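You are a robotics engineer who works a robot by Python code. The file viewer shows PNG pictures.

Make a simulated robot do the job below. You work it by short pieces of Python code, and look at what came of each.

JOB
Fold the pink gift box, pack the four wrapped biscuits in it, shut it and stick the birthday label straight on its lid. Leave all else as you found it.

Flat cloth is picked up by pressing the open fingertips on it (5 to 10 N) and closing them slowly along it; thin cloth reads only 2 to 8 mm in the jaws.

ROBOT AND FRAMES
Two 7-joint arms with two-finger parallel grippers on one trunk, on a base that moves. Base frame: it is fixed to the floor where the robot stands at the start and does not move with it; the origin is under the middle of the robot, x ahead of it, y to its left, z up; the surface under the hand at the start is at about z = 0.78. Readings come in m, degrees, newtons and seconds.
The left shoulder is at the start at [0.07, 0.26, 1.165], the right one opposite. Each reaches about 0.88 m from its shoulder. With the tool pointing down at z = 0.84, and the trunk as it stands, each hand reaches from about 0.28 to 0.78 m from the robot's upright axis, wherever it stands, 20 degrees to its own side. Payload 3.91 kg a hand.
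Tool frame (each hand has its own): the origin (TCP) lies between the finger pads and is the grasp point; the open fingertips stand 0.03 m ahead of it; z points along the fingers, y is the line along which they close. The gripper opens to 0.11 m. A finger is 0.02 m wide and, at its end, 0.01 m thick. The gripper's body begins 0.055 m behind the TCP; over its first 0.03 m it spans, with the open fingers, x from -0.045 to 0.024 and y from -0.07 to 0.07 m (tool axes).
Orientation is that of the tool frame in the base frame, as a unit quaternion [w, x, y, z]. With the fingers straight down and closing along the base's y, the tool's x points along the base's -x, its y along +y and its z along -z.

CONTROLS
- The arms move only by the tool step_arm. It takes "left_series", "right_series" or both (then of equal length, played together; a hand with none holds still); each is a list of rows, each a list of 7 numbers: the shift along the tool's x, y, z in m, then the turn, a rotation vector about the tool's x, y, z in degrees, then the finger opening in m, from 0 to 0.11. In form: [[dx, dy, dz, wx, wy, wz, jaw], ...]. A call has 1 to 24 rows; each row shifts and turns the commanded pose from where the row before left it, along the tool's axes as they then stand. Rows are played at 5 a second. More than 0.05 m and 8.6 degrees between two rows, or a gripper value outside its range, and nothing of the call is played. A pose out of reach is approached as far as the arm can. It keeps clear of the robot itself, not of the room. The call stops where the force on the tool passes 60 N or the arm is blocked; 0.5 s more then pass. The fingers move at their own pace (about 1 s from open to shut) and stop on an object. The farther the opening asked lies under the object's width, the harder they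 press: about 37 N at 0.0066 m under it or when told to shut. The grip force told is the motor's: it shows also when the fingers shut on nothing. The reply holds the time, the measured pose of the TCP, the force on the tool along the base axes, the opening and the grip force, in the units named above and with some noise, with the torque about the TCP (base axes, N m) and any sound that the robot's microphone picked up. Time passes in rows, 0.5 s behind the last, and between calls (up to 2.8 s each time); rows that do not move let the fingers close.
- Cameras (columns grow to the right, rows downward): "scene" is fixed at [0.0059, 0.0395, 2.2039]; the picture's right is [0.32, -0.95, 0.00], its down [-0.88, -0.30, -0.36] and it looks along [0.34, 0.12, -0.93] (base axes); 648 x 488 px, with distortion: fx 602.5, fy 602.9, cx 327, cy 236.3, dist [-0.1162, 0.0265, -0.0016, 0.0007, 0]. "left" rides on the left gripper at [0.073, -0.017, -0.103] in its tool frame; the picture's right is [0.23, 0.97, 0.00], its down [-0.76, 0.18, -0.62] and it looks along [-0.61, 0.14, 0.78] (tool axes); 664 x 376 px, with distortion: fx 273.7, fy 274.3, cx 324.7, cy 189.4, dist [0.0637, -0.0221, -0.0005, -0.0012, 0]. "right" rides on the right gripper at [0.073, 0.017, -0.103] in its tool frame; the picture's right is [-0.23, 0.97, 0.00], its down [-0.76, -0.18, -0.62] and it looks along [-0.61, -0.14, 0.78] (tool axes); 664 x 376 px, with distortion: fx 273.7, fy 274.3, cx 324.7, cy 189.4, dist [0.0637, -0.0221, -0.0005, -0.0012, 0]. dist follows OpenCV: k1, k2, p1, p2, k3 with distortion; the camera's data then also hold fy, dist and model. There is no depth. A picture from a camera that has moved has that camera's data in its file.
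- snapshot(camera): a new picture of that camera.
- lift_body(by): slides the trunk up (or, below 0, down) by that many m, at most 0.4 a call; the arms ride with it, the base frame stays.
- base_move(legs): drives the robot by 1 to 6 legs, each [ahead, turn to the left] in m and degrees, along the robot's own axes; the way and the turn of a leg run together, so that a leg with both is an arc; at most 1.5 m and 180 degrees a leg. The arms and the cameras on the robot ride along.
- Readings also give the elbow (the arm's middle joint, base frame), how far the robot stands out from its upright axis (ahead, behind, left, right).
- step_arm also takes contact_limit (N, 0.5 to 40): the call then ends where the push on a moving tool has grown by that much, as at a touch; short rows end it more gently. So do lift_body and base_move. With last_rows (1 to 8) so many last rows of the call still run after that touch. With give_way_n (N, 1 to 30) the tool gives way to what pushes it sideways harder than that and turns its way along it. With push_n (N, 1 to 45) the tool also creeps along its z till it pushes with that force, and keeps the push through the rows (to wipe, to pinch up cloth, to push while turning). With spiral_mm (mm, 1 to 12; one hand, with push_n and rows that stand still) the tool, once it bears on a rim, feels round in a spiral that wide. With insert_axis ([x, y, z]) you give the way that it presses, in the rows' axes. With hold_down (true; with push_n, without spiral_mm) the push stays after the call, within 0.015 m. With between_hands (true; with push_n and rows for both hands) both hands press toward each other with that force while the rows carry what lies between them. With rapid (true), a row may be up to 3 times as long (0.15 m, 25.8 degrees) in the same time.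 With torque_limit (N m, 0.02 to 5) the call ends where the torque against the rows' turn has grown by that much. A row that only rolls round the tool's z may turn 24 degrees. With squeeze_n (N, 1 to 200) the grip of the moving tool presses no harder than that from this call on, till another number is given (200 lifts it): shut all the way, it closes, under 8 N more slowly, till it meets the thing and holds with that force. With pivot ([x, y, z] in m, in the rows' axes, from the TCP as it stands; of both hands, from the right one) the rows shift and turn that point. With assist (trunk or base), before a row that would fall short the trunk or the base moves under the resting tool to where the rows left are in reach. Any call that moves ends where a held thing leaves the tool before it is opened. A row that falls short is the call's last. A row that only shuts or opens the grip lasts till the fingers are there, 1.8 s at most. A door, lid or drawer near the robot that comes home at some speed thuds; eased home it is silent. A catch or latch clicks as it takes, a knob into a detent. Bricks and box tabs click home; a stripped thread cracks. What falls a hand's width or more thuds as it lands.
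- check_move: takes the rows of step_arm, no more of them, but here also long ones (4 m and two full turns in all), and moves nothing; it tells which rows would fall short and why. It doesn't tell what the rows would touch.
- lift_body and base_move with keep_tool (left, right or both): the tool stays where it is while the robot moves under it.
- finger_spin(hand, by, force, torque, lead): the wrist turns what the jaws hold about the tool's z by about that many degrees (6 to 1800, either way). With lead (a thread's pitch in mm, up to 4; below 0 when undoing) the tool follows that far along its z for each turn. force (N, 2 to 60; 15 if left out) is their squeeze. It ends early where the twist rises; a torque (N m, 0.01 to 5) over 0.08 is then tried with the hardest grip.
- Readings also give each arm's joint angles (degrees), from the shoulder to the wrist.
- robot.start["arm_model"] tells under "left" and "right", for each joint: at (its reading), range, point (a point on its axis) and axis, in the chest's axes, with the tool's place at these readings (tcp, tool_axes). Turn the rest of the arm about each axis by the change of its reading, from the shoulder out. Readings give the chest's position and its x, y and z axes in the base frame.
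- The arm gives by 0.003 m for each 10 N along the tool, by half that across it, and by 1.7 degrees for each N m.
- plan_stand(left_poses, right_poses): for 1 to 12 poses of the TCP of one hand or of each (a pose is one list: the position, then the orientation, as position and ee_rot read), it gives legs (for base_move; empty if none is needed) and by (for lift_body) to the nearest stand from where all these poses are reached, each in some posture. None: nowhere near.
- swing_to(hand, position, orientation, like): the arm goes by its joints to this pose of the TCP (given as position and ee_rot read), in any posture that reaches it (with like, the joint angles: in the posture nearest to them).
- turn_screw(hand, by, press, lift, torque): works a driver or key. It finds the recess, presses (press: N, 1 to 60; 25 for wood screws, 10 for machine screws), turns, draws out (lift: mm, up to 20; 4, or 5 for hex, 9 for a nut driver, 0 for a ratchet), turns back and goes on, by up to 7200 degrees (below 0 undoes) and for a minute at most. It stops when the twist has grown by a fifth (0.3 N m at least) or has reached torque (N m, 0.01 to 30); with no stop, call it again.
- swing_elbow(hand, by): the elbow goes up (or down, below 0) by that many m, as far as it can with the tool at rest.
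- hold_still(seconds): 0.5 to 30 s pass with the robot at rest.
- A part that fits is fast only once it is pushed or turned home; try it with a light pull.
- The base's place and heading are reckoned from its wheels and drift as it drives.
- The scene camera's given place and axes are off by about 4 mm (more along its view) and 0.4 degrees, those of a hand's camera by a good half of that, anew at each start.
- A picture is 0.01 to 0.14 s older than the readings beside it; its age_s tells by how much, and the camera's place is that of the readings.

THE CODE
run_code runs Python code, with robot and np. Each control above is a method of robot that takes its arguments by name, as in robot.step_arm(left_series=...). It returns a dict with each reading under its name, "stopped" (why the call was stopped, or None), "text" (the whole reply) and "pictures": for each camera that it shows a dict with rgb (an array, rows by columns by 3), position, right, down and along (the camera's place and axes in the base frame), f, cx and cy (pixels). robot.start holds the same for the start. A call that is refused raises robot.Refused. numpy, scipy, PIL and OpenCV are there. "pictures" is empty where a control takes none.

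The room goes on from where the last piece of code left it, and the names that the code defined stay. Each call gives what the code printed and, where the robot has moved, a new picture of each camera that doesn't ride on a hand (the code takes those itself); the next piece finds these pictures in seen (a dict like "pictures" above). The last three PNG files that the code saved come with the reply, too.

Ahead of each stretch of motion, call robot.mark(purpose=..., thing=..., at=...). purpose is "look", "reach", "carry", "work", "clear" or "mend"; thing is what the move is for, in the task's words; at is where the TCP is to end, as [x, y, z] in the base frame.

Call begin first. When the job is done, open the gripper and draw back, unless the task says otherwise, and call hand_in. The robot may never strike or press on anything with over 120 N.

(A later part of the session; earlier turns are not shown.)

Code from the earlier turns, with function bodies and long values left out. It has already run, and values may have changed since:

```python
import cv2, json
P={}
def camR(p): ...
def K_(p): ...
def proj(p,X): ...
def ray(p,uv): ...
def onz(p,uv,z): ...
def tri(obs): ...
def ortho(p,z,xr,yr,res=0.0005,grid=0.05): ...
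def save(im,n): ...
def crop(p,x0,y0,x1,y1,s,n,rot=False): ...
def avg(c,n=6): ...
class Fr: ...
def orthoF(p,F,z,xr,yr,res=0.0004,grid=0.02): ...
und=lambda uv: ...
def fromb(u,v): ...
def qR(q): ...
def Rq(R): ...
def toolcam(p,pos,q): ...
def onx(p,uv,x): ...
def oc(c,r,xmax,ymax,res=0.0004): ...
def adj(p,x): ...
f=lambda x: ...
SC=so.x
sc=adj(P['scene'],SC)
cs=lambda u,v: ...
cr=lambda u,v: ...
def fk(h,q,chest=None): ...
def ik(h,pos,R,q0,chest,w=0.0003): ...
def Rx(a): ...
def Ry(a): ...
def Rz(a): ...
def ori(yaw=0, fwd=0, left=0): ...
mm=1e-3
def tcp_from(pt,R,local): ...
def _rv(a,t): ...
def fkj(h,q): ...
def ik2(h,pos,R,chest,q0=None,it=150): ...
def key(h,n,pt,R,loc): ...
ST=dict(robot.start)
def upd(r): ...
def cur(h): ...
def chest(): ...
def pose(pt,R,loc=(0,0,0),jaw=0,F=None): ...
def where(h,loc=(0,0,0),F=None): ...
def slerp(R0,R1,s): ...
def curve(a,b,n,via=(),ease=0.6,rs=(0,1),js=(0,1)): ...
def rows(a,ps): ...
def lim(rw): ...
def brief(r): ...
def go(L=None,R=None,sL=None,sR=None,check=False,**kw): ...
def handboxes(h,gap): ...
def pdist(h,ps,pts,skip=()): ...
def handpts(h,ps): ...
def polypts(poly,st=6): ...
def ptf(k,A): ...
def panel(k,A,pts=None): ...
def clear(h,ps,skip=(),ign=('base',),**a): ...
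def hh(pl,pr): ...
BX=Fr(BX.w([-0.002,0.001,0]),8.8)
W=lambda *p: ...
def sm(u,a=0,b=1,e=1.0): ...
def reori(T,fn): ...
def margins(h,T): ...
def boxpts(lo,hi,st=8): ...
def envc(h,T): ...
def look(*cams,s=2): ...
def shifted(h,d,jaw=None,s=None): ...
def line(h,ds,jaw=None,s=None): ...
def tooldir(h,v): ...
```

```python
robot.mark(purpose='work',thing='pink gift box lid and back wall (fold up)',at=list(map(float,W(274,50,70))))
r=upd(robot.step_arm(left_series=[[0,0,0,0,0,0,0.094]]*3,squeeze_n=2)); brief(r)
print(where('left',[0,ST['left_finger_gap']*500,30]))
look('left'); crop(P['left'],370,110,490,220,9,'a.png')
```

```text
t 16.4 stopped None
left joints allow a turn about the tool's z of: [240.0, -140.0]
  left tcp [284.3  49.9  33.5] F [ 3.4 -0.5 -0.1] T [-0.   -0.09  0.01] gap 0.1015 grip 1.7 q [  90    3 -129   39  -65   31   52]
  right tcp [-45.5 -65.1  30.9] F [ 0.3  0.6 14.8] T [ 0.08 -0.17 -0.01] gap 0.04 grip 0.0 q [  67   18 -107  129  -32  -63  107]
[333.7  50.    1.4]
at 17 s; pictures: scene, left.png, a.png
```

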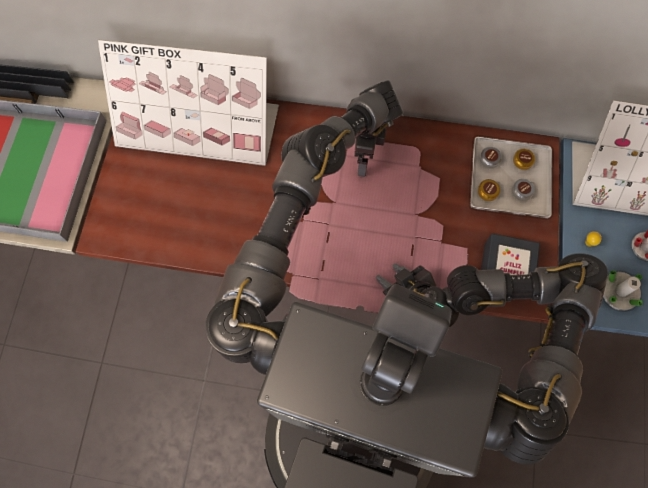

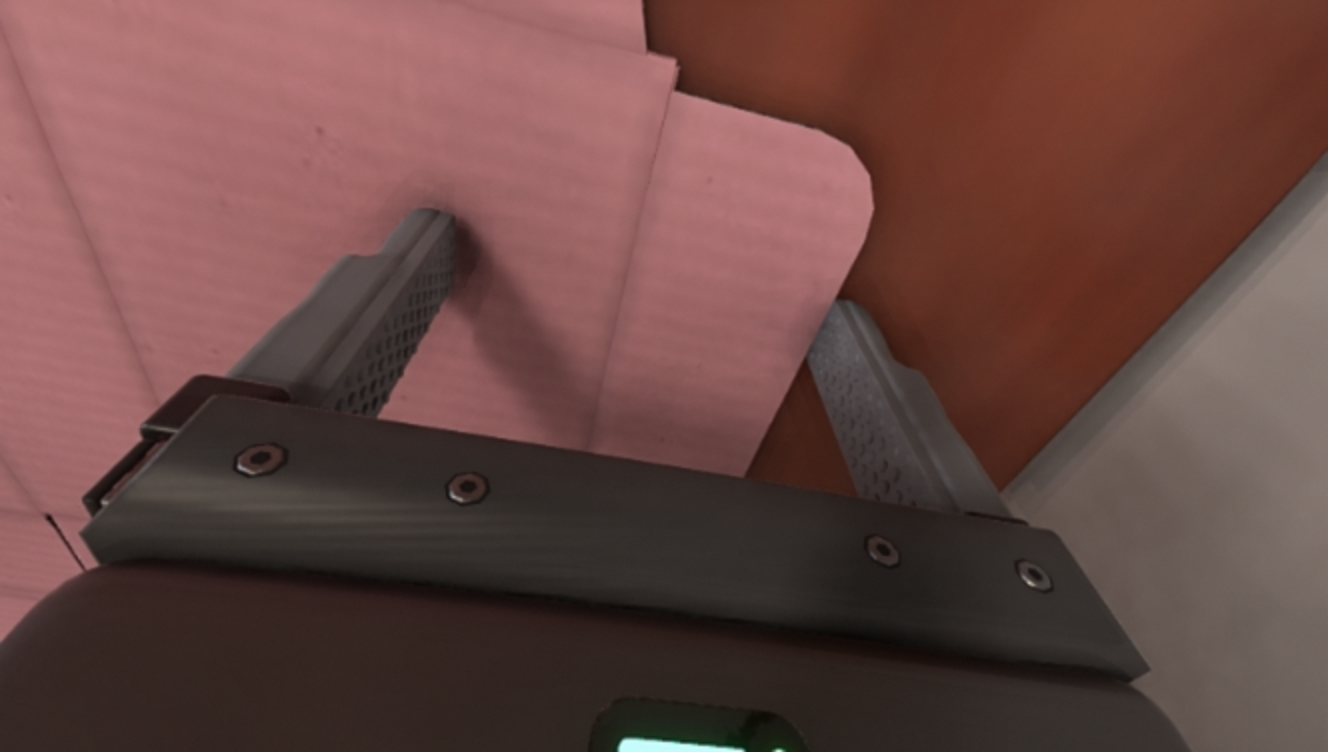

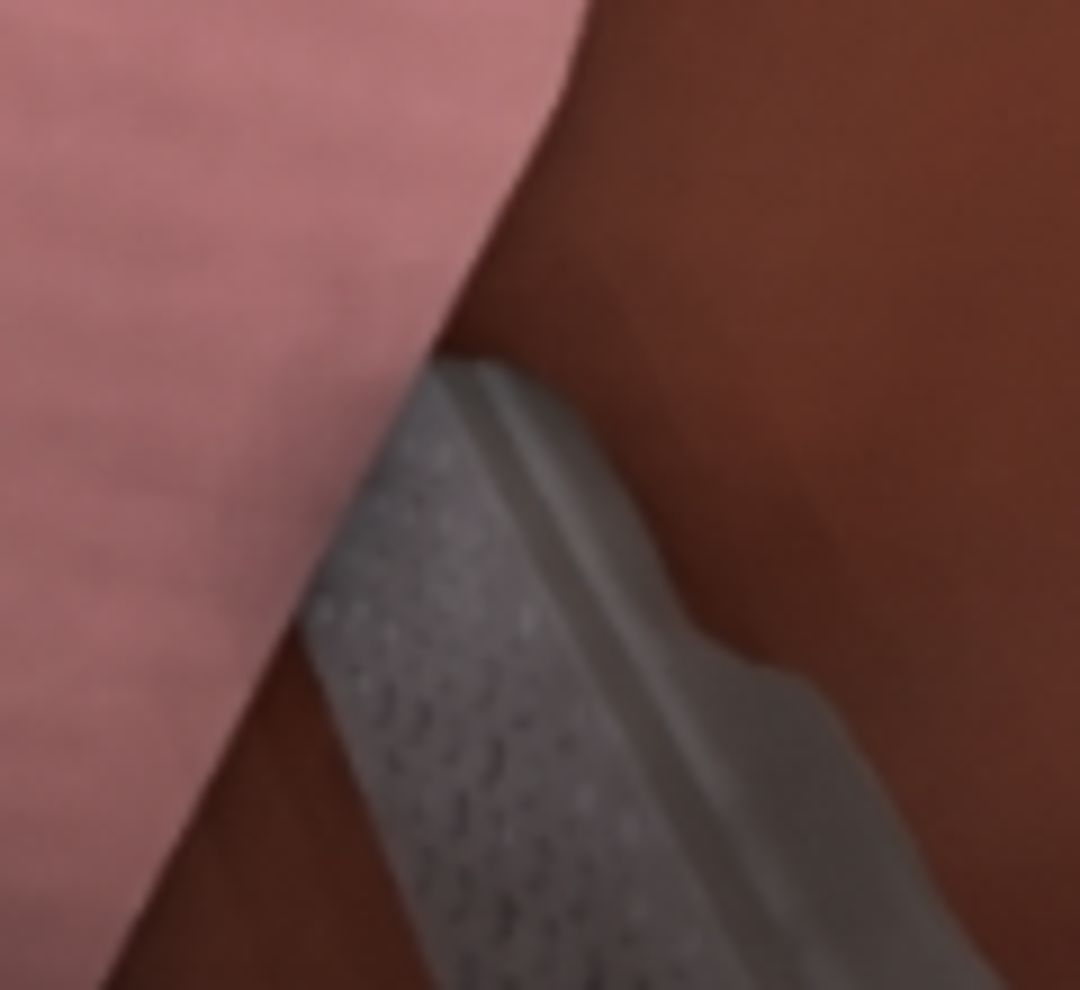

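```python
r0=57.5
hs=[1.5,4,7,11,15,19,23]
ds=[(-(r0-np.sqrt(r0*r0-h*h))-0.03*h,0,h) for h in hs]
r=go(L=line('left',ds,94))
print(where('left',[0,ST['left_finger_gap']*500,30]))
look('left','right')
```

```text
t 21.2 stopped None
left joints allow a turn about the tool's z of: [240.0, -140.0]
  left tcp [275.6  49.3  56.2] F [ 0.1 -0.   0.4] T [-0.04  0.02 -0.01] gap 0.094 grip 0.0 q [  93    5 -126   45  -67   28   53]
  right tcp [-46.1 -63.5  30.4] F [-0.4  0.5 15. ] T [ 0.09 -0.21 -0.01] gap 0.04 grip 0.0 q [  67   18 -107  129  -32  -64  107]
[321.2  49.3  24.2]
at 21 s; pictures: scene, left.png, right.png
```

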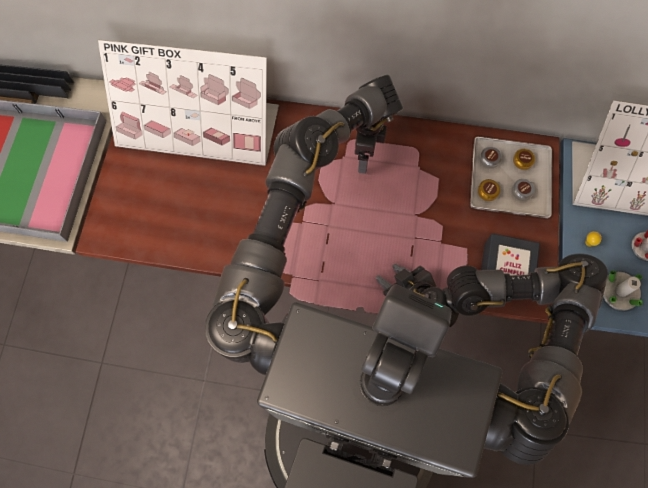

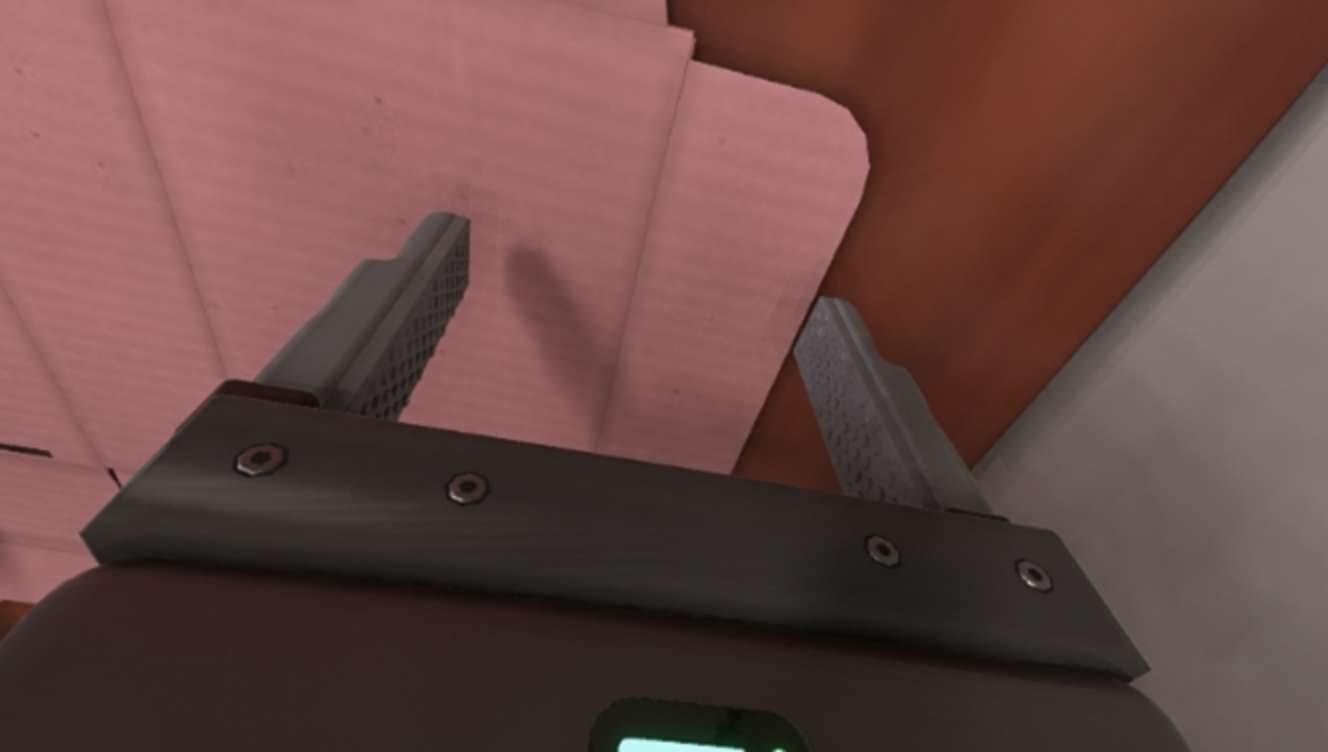

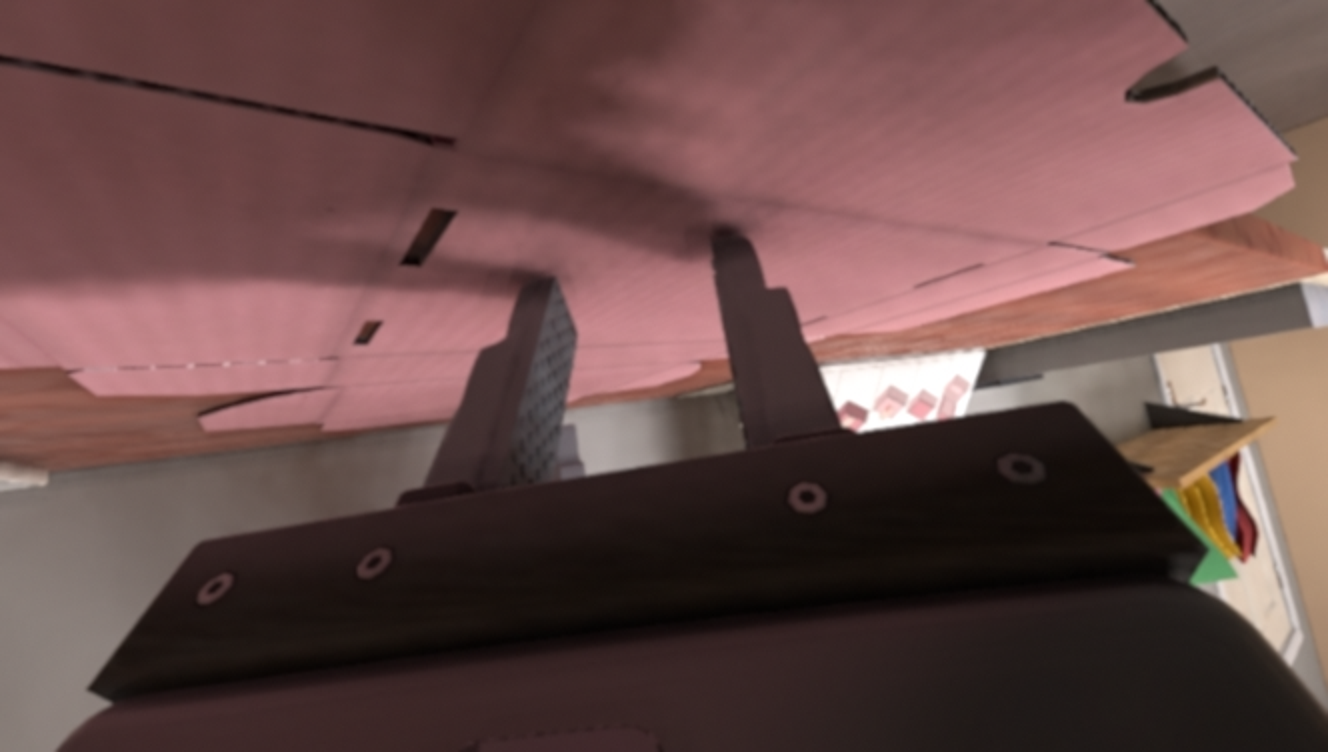

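```python
save(orthoF(P['left'],BX,0.002,(0.06,0.36),(-0.08,0.14),res=0.00025,grid=0.01),'a.png')
save(orthoF(P['right'],BX,0.002,(-0.15,0.10),(-0.2,0.05),res=0.0003,grid=0.02),'b.png')
P['scene']=avg('scene'); sc1=adj(P['scene'],SC)
save(orthoF(sc1,BX,0.002,(-0.16,0.36),(-0.27,0.27),res=0.0005),'c.png')
print(BX.l(P['left']['position'])*1000)
```

```text
[263.78439199 122.21305631 159.9       ]
at 21 s; pictures: a.png, b.png, c.png
```

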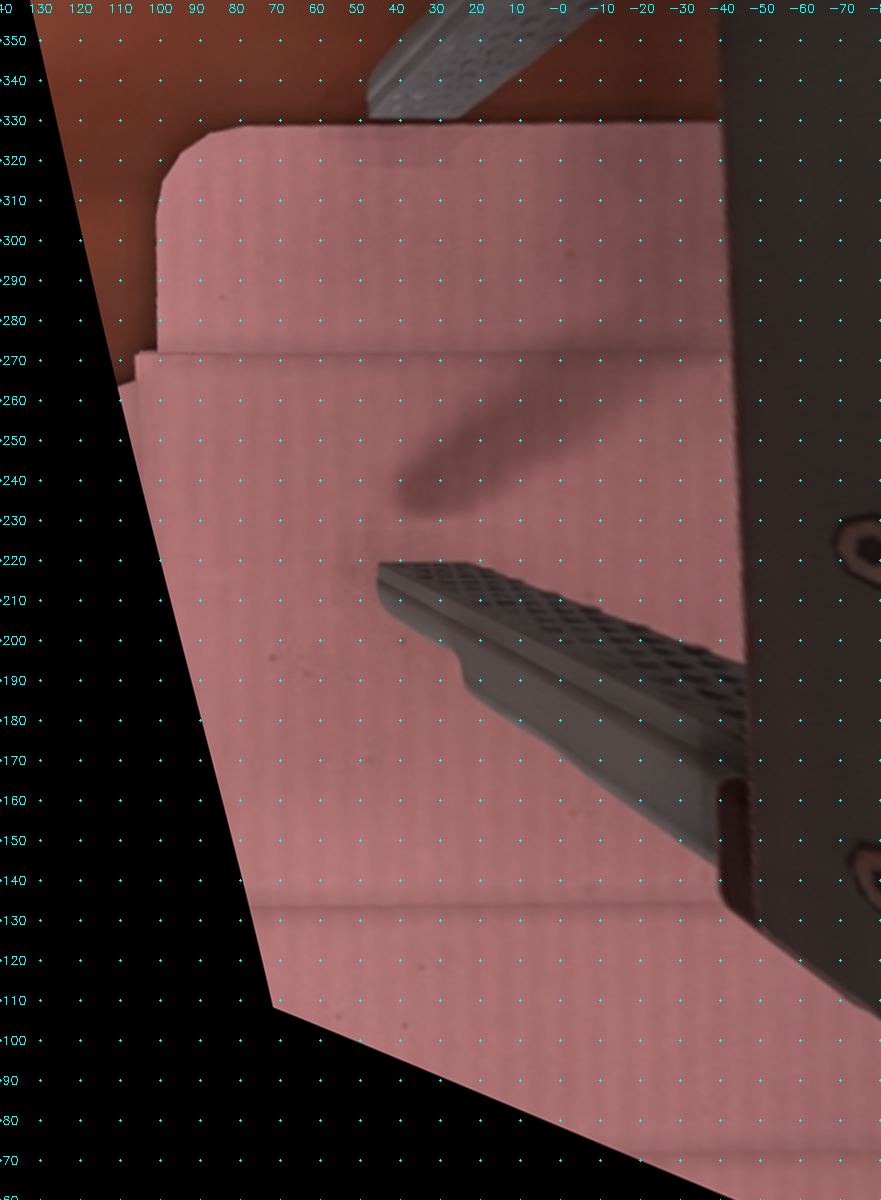

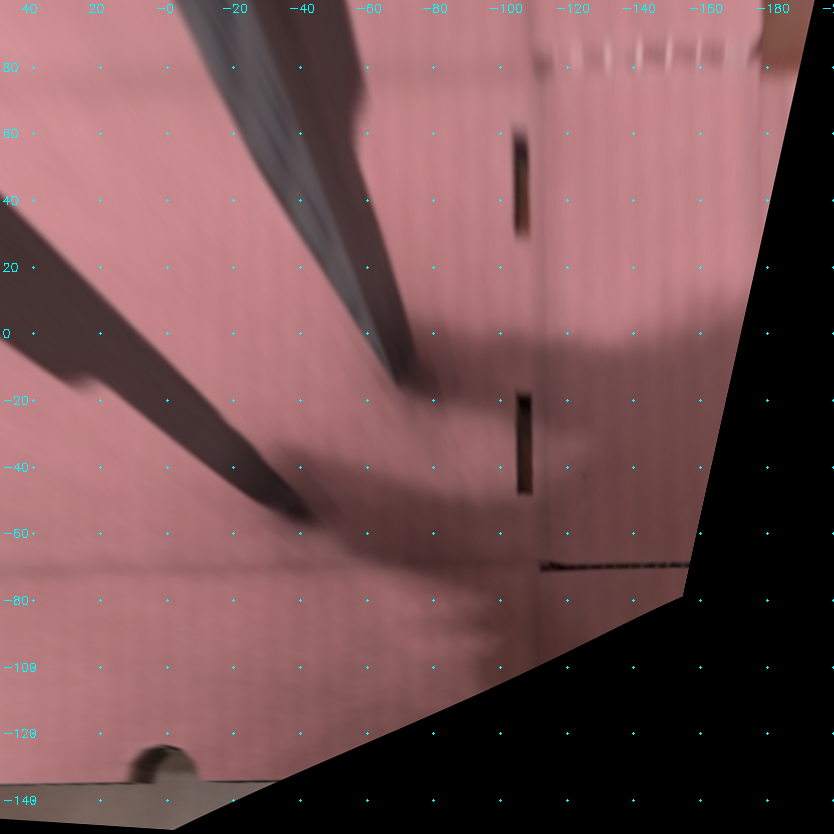

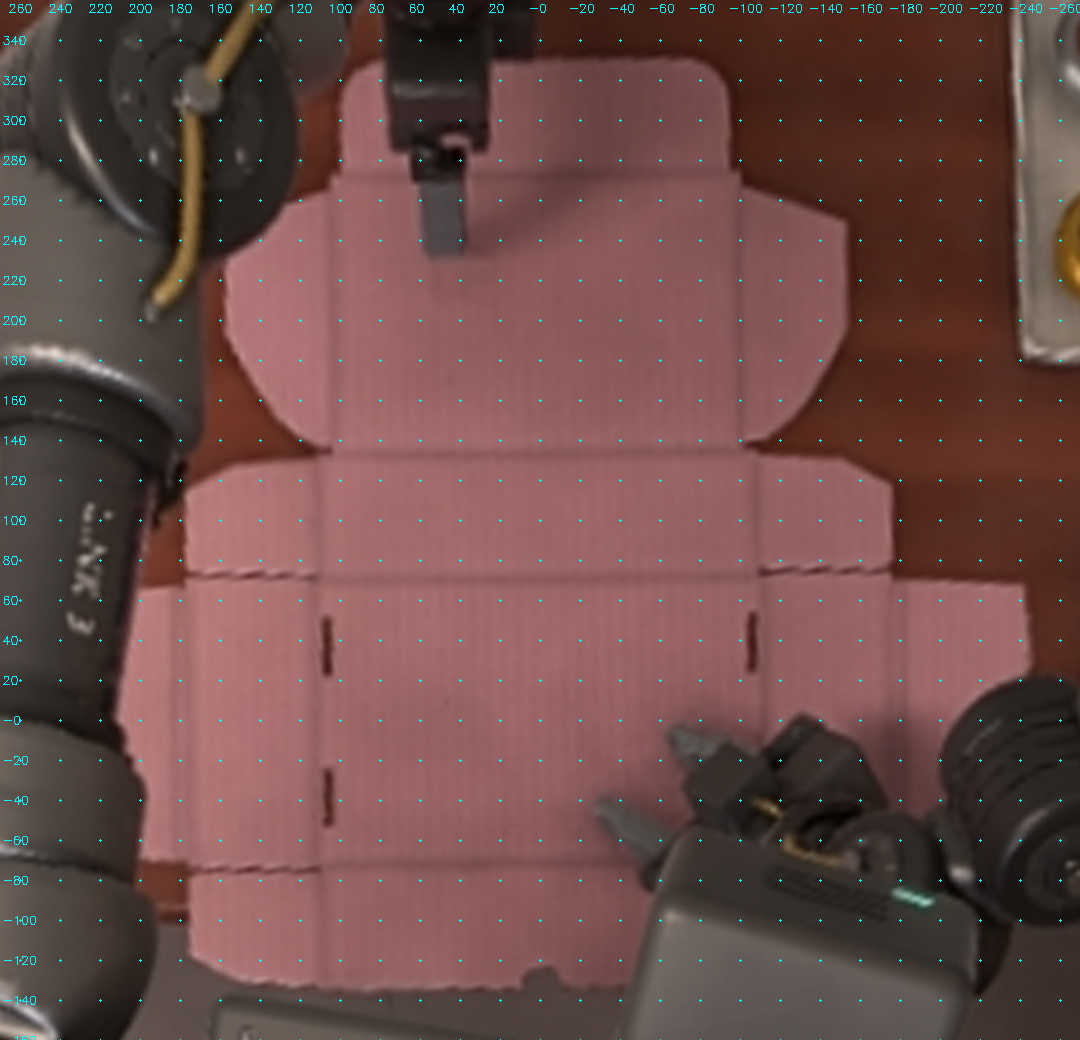

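```python
def patchshift(pa,pb,x,y,F=None,w=0.022,z=0.002):
    F=F or BX
    A_=orthoF(pa,F,z,(x-w,x+w),(y-w,y+w),0.00025,0).astype(np.float32); B_=orthoF(pb,F,z,(x-w-.012,x+w+.012),(y-w-.012,y+w+.012),0.00025,0).astype(np.float32)
    m=cv2.matchTemplate(B_,A_,cv2.TM_CCOEFF_NORMED); i,j=np.unravel_index(m.argmax(),m.shape)
    return (-(i-48)*.25,-(j-48)*.25,round(float(m.max()),2))
for x,y in[(0.038,0.106),(-0.038,0.106),(0.038,-0.106),(0.135,-0.11),(0.12,-0.17),(0.065,-0.24),(0.25,-0.15),(-0.12,0.17),(0.18,-0.24)]:
    print(x,y,patchshift(sc,sc1,x,y))
print(ST['chest position'],ST['chest axes'],ST['robot x, y, heading'])
print(r['text'])
```

```text
0.038 0.106 (np.float64(-4.0), np.float64(0.75), 0.97)
-0.038 0.106 (np.float64(-4.75), np.float64(-0.25), 0.98)
0.038 -0.106 (np.float64(-2.0), np.float64(0.75), 0.97)
0.135 -0.11 (np.float64(-1.5), np.float64(1.75), 0.98)
0.12 -0.17 (np.float64(-1.5), np.float64(1.5), 1.0)
0.065 -0.24 (np.float64(-0.5), np.float64(1.0), 1.0)
0.25 -0.15 (np.float64(-1.25), np.float64(2.75), 0.99)
-0.12 0.17 (np.float64(-4.25), np.float64(-0.75), 0.97)
0.18 -0.24 (np.float64(0.0), np.float64(0.0), 0.98)
[0.0897, -0.0001, 1.1668] [[1.0, -0.0015, 0.0007], [0.0015, 1.0, 0.0003], [-0.0007, -0.0003, 1.0]] [0.0907, 0.0009, -0.1]
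t: 21.2
left_position: [0.7522, 0.1934, 0.8362]
left_ee_rot: [-0.014, 0.65, 0.76, -0.017]
left_wrist_force: [0.1, 0.0, 0.4]
left_ft_torque: [-0.04, 0.01, -0.01]
left_finger_gap: 0.094
left_finger_force: 0.0
left_joint angles: [93.0, 5.1, -125.6, 45.0, -67.2, 28.4, 53.0]
left_elbow: [0.5401, 0.2721, 1.1681]
right_position: [0.4516, 0.0328, 0.8104]
right_ee_rot: [0.347, -0.417, 0.822, 0.177]
right_wrist_force: [-0.5, 0.4, 15.0]
right_still pressing with: 14
right_ft_torque: [0.12, -0.19, -0.01]
right_finger_gap: 0.04
right_finger_force: 0.0
right_joint angles: [66.6, 17.5, -106.6, 129.0, -32.1, -63.5, 107.0]
right_elbow: [0.4959, -0.3463, 1.0128]
left joints allow a turn about the tool's z of: [240.0, -140.0]
trunk travel left (down, up): [-0.676, 0.264]
robot x, y, heading: [0.0907, 0.0009, -0.1]
stands out: [0.729, 0.284, 0.352, 0.42]
chest position: [0.0897, -0.0001, 1.1668]
chest axes: [[1.0, -0.0015, 0.0007], [0.0015, 1.0, 0.0003], [-0.0007, -0.0003, 1.0]]
at 21 s; pictures: none, as the robot has not moved
```

```python
BX=Fr(BX.w([-0.0028,0.0004,0]),9.4)
robot.mark(purpose='mend',thing='pink gift box lid flap',at=list(map(float,W(282,30,32))))
r=upd(robot.step_arm(right_series=[[0,0,0,0,0,0,0.04]]*3,push_n=28,hold_down=True,insert_axis=tooldir('right',(0,0,-1)))); brief(r)
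pL=pose([336.5,32,0.6],ori(-90,-1.6),[0,55,30],110)
TL=curve(cur('left'),pL,6,via=[pL[0]+[0,0,0.015]],js=(0,0.2))
go(TL,squeeze_n=200)
print(where('left',[0,55,30]),where('left',[0,-55,30]))
look('left'); crop(P['left'],370,110,490,220,9,'a.png')
save(orthoF(P['left'],BX,0.0027,(0.22,0.36),(-0.04,0.12),res=0.0002,grid=0.01),'b.png')
```

```text
t 21.9 stopped None
right joints allow a turn about the tool's z of: [70.0, -290.0]
  left tcp [278.9  46.9  55.8] F [0.4 0.2 0.4] T [ 0.   -0.04  0.  ] gap 0.094 grip 0.1 q [  93    5 -126   45  -67   28   53]
  right tcp [-44.2 -63.4  30.1] F [ 0.6  0.1 25.9] T [ 0.18 -0.36  0.  ] gap 0.04 grip 0.0 q [  65   18 -106  129  -29  -64  103]
t 24.1 stopped None
left joints allow a turn about the tool's z of: [240.0, -140.0]
  left tcp [283.9  31.   31.6] F [-0.5  0.5  2.8] T [ 0.   -0.12  0.02] gap 0.1096 grip 0.0 q [  90    1 -128   38  -65   30   53]
  right tcp [-44.1 -63.   30. ] F [-0.1  0.1 26.5] T [ 0.25 -0.34  0.  ] gap 0.04 grip 0.1 q [  65   18 -106  129  -29  -64  102]
[3.38e+02 3.12e+01 1.00e-01] [228.1  30.9   3.2]
at 24 s; pictures: scene, left.png, a.png, b.png
```

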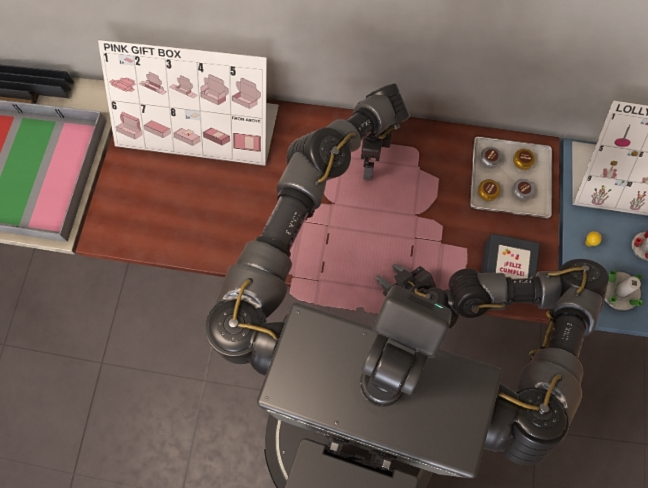

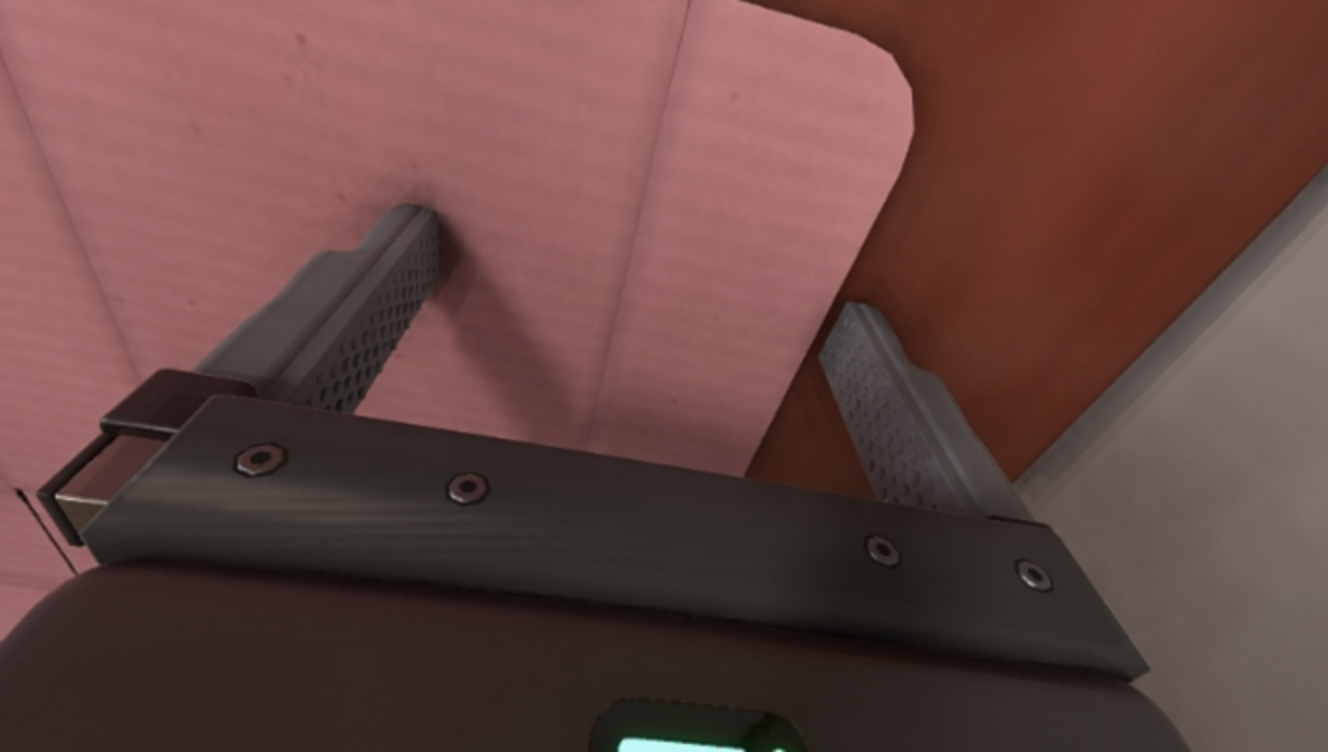

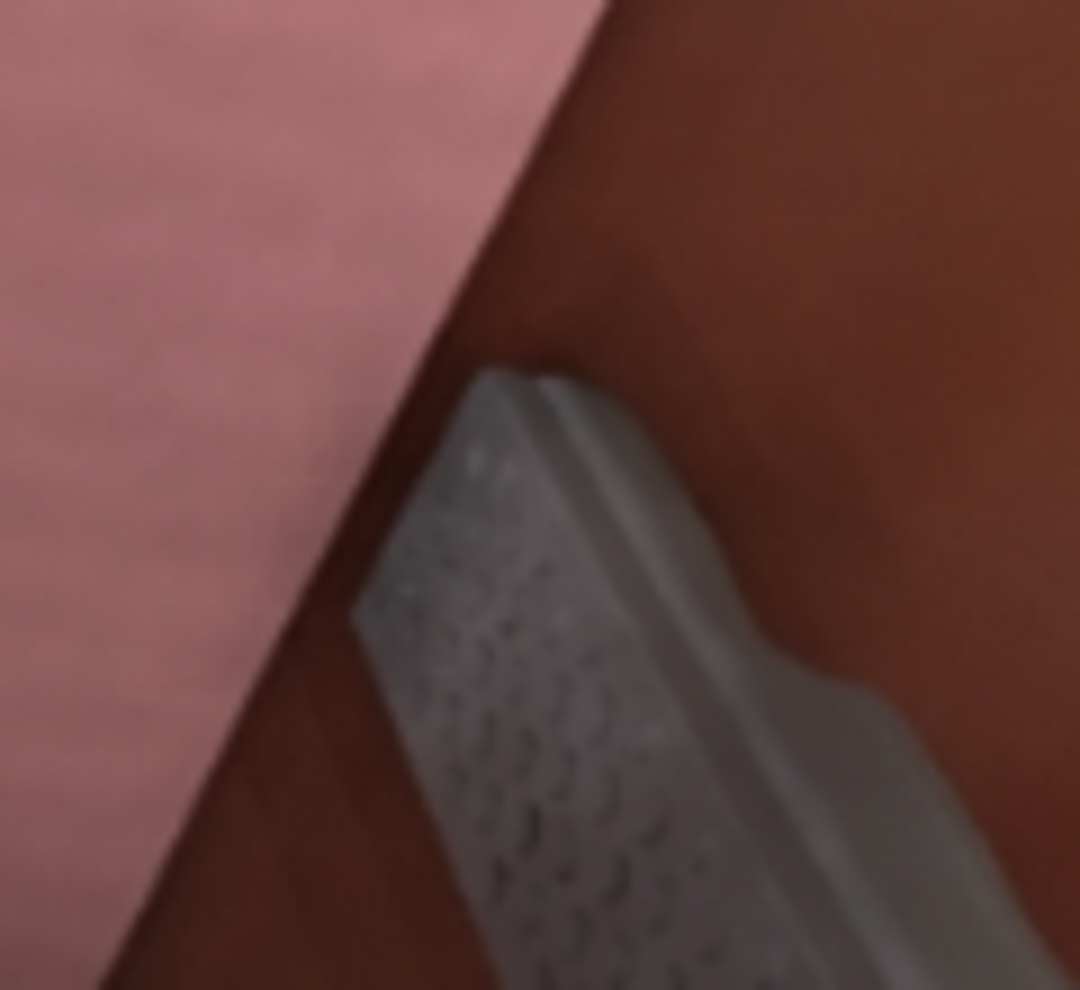

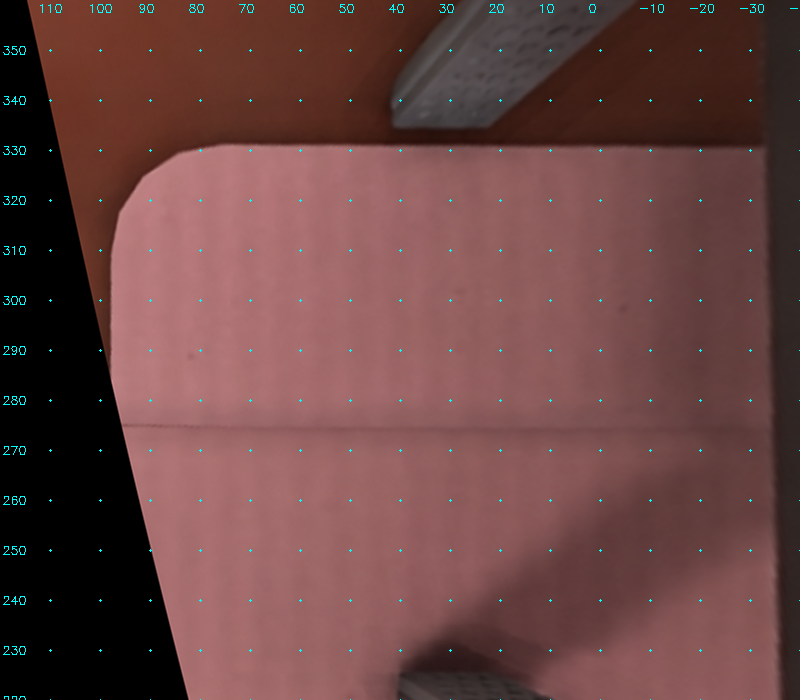

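```python
robot.mark(purpose='work',thing='pink gift box lid flap (raise it)',at=list(map(float,W(245,31,84))))
r0=56.5; g=4.9
ds=[(-g-1.0,0,-0.2),(-g-4.5,0,-0.8)]
for th in np.radians([8,26,47,66]):
    c,s=np.cos(th),np.sin(th)
    ds.append((-g+r0*(c-1)+1.5*s-(4.8*c+1.8*s),0,r0*s+1.5*(1-c)-(1.6*c+2.0*s)+0.8))
print(np.round(ds,1))
r=go(L=line('left',ds,110))
print(where('left',[0,55,30]))
look('left','right')
```

```text
[[ -5.9   0.   -0.2]
 [ -9.4   0.   -0.8]
 [-10.2   0.    6.8]
 [-15.1   0.   23.4]
 [-26.4   0.   40. ]
 [-40.6   0.   50.8]]
t 25.9 stopped None
left joints allow a turn about the tool's z of: [250.0, -110.0]
  left tcp [243.   30.6  83.1] F [-0.6  0.3  0.1] T [-0.01  0.01 -0.02] gap 0.1099 grip 0.1 q [  96   11 -116   63  -71   18   63]
  right tcp [-44.2 -62.9  30. ] F [ 0.5  0.2 28.6] T [ 0.25 -0.4   0.01] gap 0.04 grip 0.1 q [  65   18 -106  129  -29  -64  103]
[297.1  30.5  51.6]
at 26 s; pictures: scene, left.png, right.png
```

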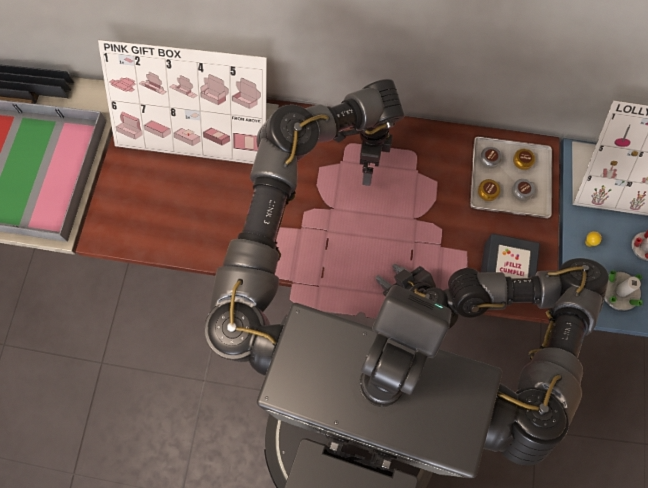

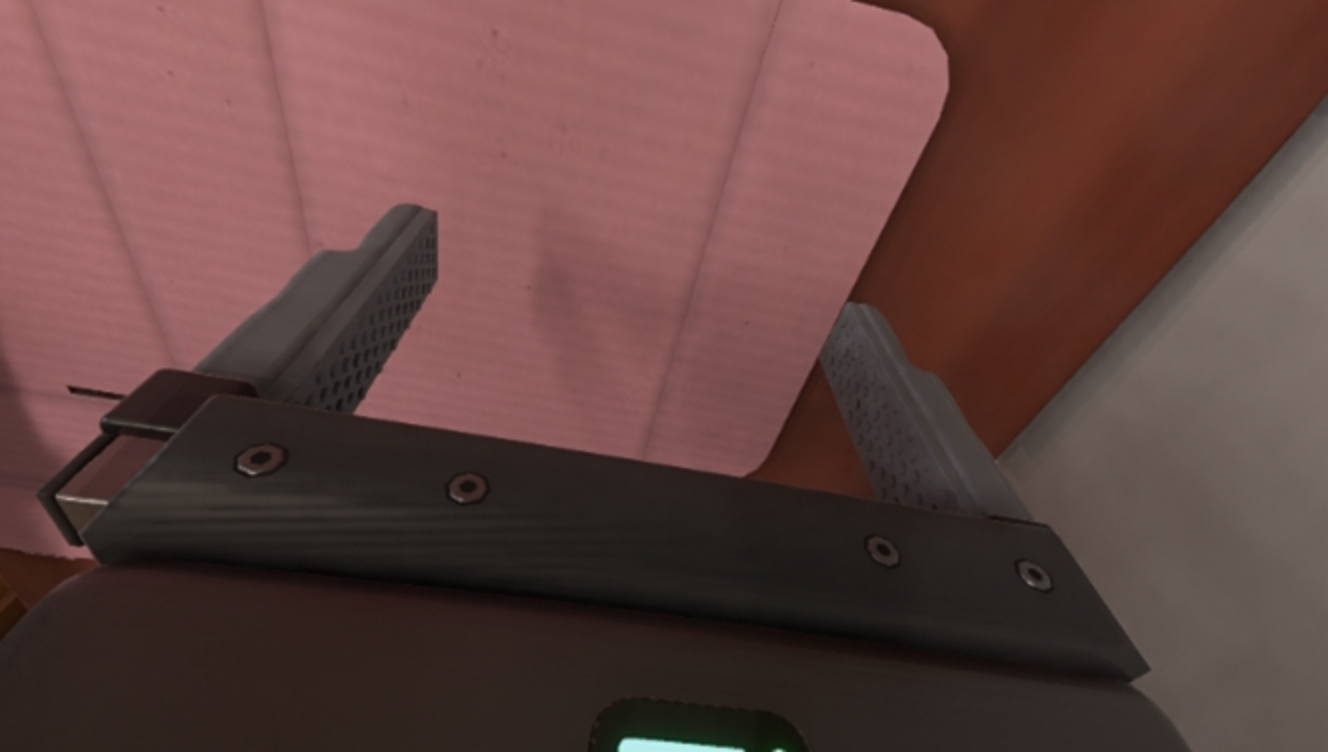

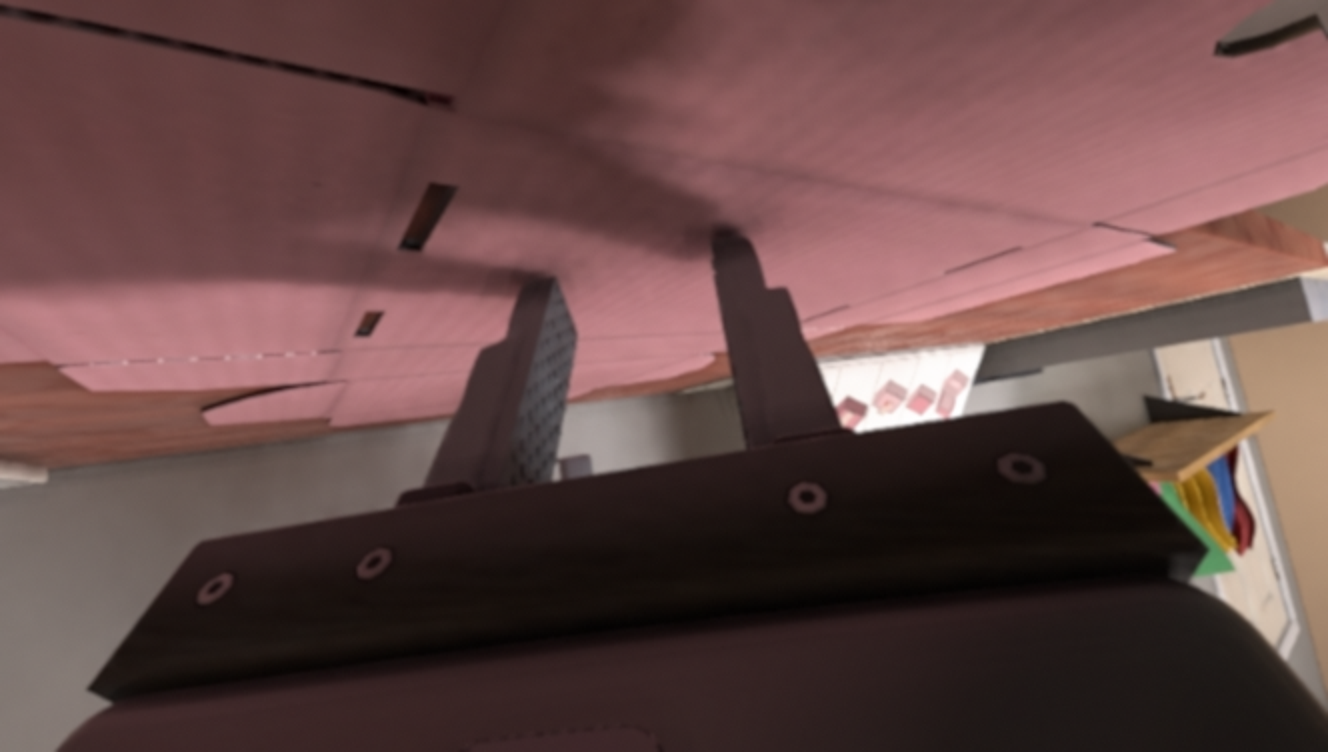

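```python
P['scene']=avg('scene'); sc2=adj(P['scene'],SC)
def patchshift(pa,pb,x,y,F=None,w=0.022,z=0.002,m_=0.025):
    F=F or BX
    A_=orthoF(pa,F,z,(x-w,x+w),(y-w,y+w),0.00025,0).astype(np.float32); B_=orthoF(pb,F,z,(x-w-m_,x+w+m_),(y-w-m_,y+w+m_),0.00025,0).astype(np.float32)
    m=cv2.matchTemplate(B_,A_,cv2.TM_CCOEFF_NORMED); i,j=np.unravel_index(m.argmax(),m.shape); k=m_/0.00025
    return (float(-(i-k)*.25),float(-(j-k)*.25),round(float(m.max()),2))
for x,y in[(0.038,0.106),(-0.038,0.106),(0.038,-0.106),(0.135,-0.11),(0.12,-0.17),(0.065,-0.24),(0.25,-0.15),(0.32,-0.09),(0.18,-0.24)]:
    print(x,y,patchshift(sc1,sc2,x,y))
save(orthoF(P['left'],BX,0.0027,(0.0,0.36),(-0.12,0.12),res=0.0003,grid=0.01),'b.png')
save(orthoF(sc2,BX,0.002,(-0.16,0.36),(-0.27,0.27),res=0.0005),'c.png')
print(r['text'])
```

```text
0.038 0.106 (-14.0, -0.5, 0.97)
-0.038 0.106 (-13.75, -2.0, 0.99)
0.038 -0.106 (-10.25, -0.5, 0.97)
0.135 -0.11 (-10.25, 1.5, 0.98)
0.12 -0.17 (-9.5, 0.5, 0.99)
0.065 -0.24 (-8.0, -0.25, 1.0)
0.25 -0.15 (-10.25, 3.0, 1.0)
0.32 -0.09 (-11.25, 4.0, 0.99)
0.18 -0.24 (-0.0, -0.0, 1.0)
t: 25.9
left_position: [0.7193, 0.1724, 0.8631]
left_ee_rot: [-0.009, 0.647, 0.762, -0.01]
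left_wrist_force: [-0.6, 0.2, 0.1]
left_ft_torque: [-0.01, 0.01, -0.02]
left_finger_gap: 0.1099
left_finger_force: 0.1
left_joint angles: [96.3, 10.8, -116.4, 62.7, -70.9, 18.3, 62.7]
left_elbow: [0.5357, 0.3006, 1.192]
right_position: [0.4512, 0.0333, 0.81]
right_ee_rot: [0.351, -0.416, 0.82, 0.18]
right_wrist_force: [0.5, 0.3, 28.6]
right_still pressing with: 28
right_ft_torque: [0.31, -0.35, 0.01]
right_finger_gap: 0.04
right_finger_force: 0.1
right_joint angles: [65.1, 18.4, -106.1, 128.9, -29.0, -63.9, 102.6]
right_elbow: [0.4869, -0.3507, 1.004]
left joints allow a turn about the tool's z of: [250.0, -110.0]
trunk travel left (down, up): [-0.676, 0.264]
robot x, y, heading: [0.0906, 0.0009, -0.1]
stands out: [0.702, 0.284, 0.386, 0.425]
chest position: [0.0885, -0.0002, 1.1652]
chest axes: [[1.0, -0.0016, 0.0013], [0.0016, 1.0, 0.0002], [-0.0013, -0.0002, 1.0]]
at 26 s; pictures: b.png, c.png
```

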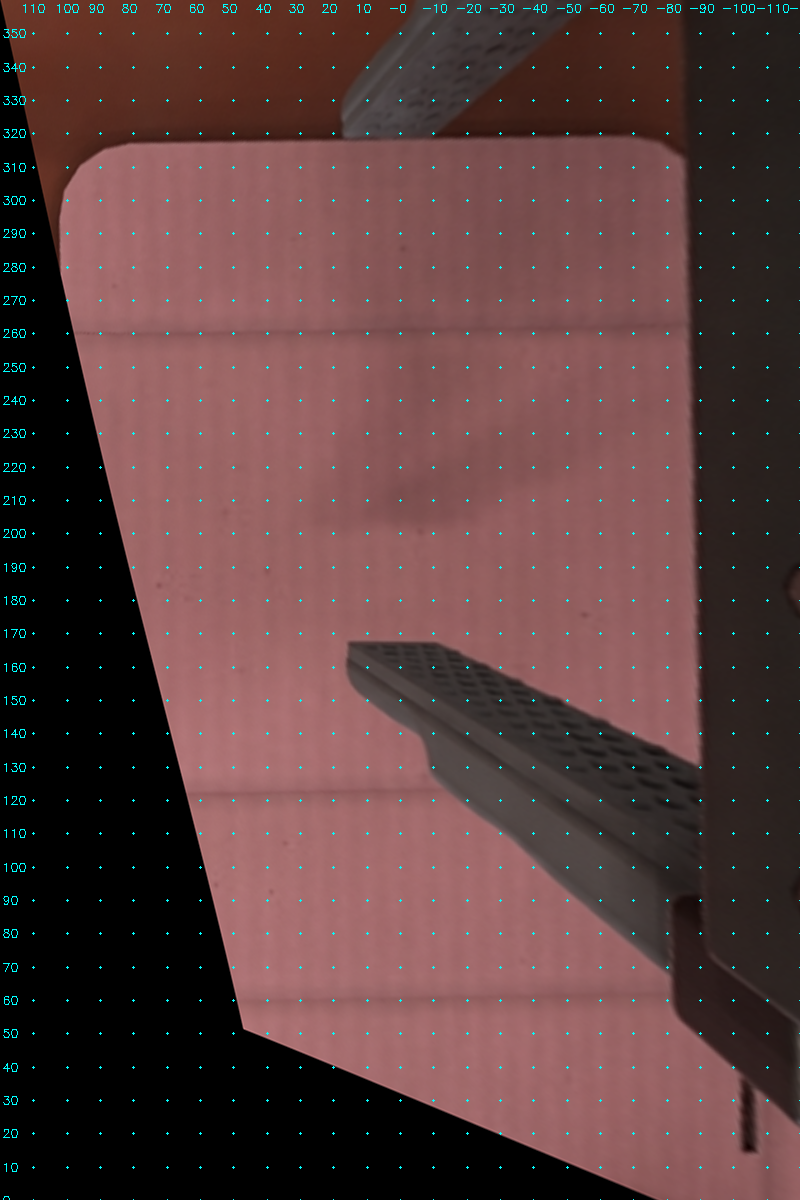

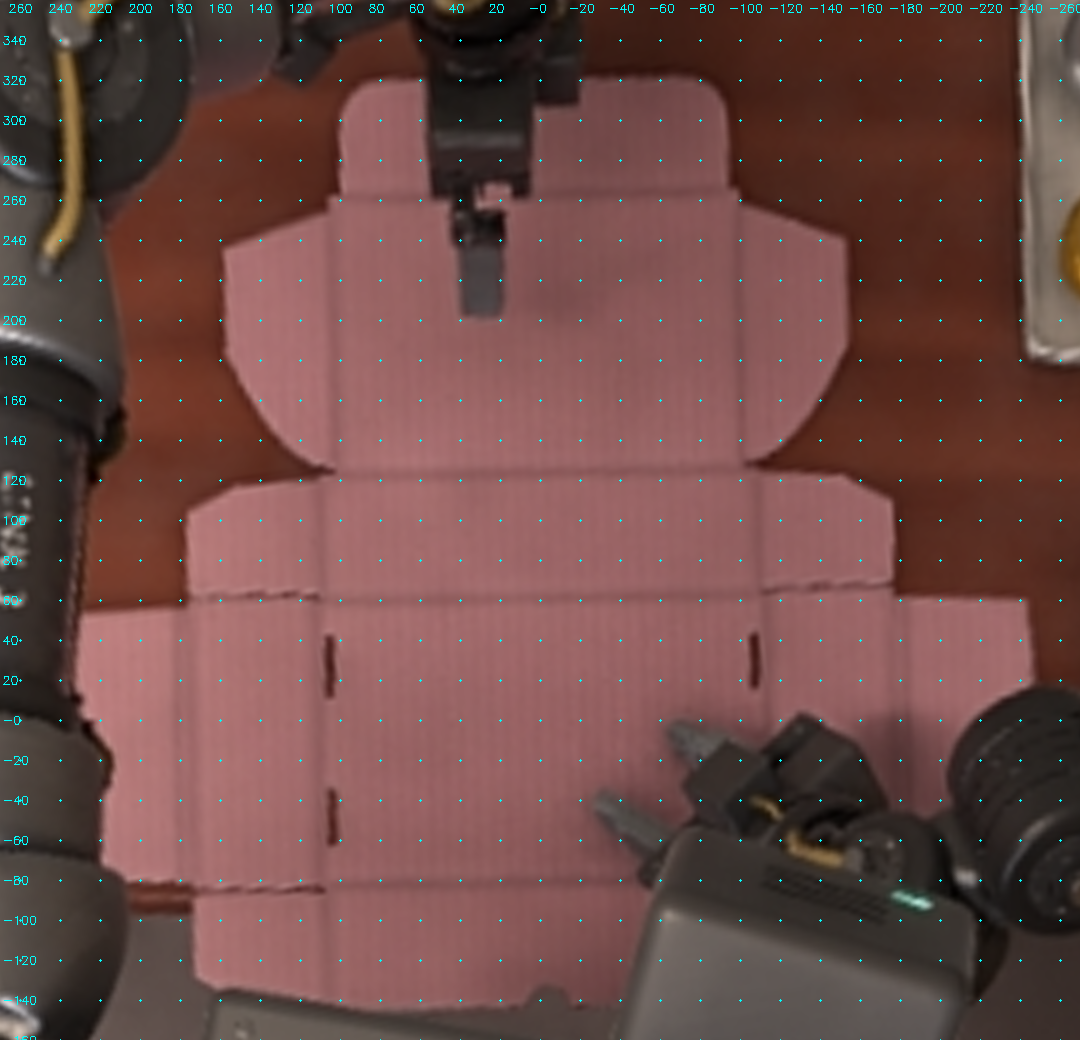

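```python
BX=Fr(BX.w([-0.0125,-0.001,0]),10.3)
robot.mark(purpose='mend',thing='pink gift box lid',at=list(map(float,W(282,20,32))))
pL=pose([335.0,20,0.9],ori(-90,-1.6),[0,55,30],110)
TL=curve(cur('left'),pL,7,via=[pL[0]+[0,0,0.025]])
go(TL)
print(where('left',[0,55,30]),where('left',[0,-55,30]))
look('left'); crop(P['left'],370,110,490,220,9,'a.png')
save(orthoF(P['left'],BX,0.0027,(0.22,0.36),(-0.04,0.12),res=0.0002,grid=0.01),'b.png')
```

```text
t 27.6 stopped None
left joints allow a turn about the tool's z of: [250.0, -130.0]
  left tcp [279.9  21.6  32.4] F [ 0.8 -0.5  0.9] T [ 0.02 -0.05  0.06] gap 0.1099 grip 0.2 q [  90    4 -122   45  -68   23   56]
  right tcp [-32.8 -61.3  30. ] F [ 0.5 -0.1 27.4] T [ 0.21 -0.38 -0.03] gap 0.04 grip 0.0 q [  65   18 -106  129  -29  -64  102]
[333.9  21.7   0.6] [224.   21.5   4.2]
at 28 s; pictures: scene, left.png, a.png, b.png
```

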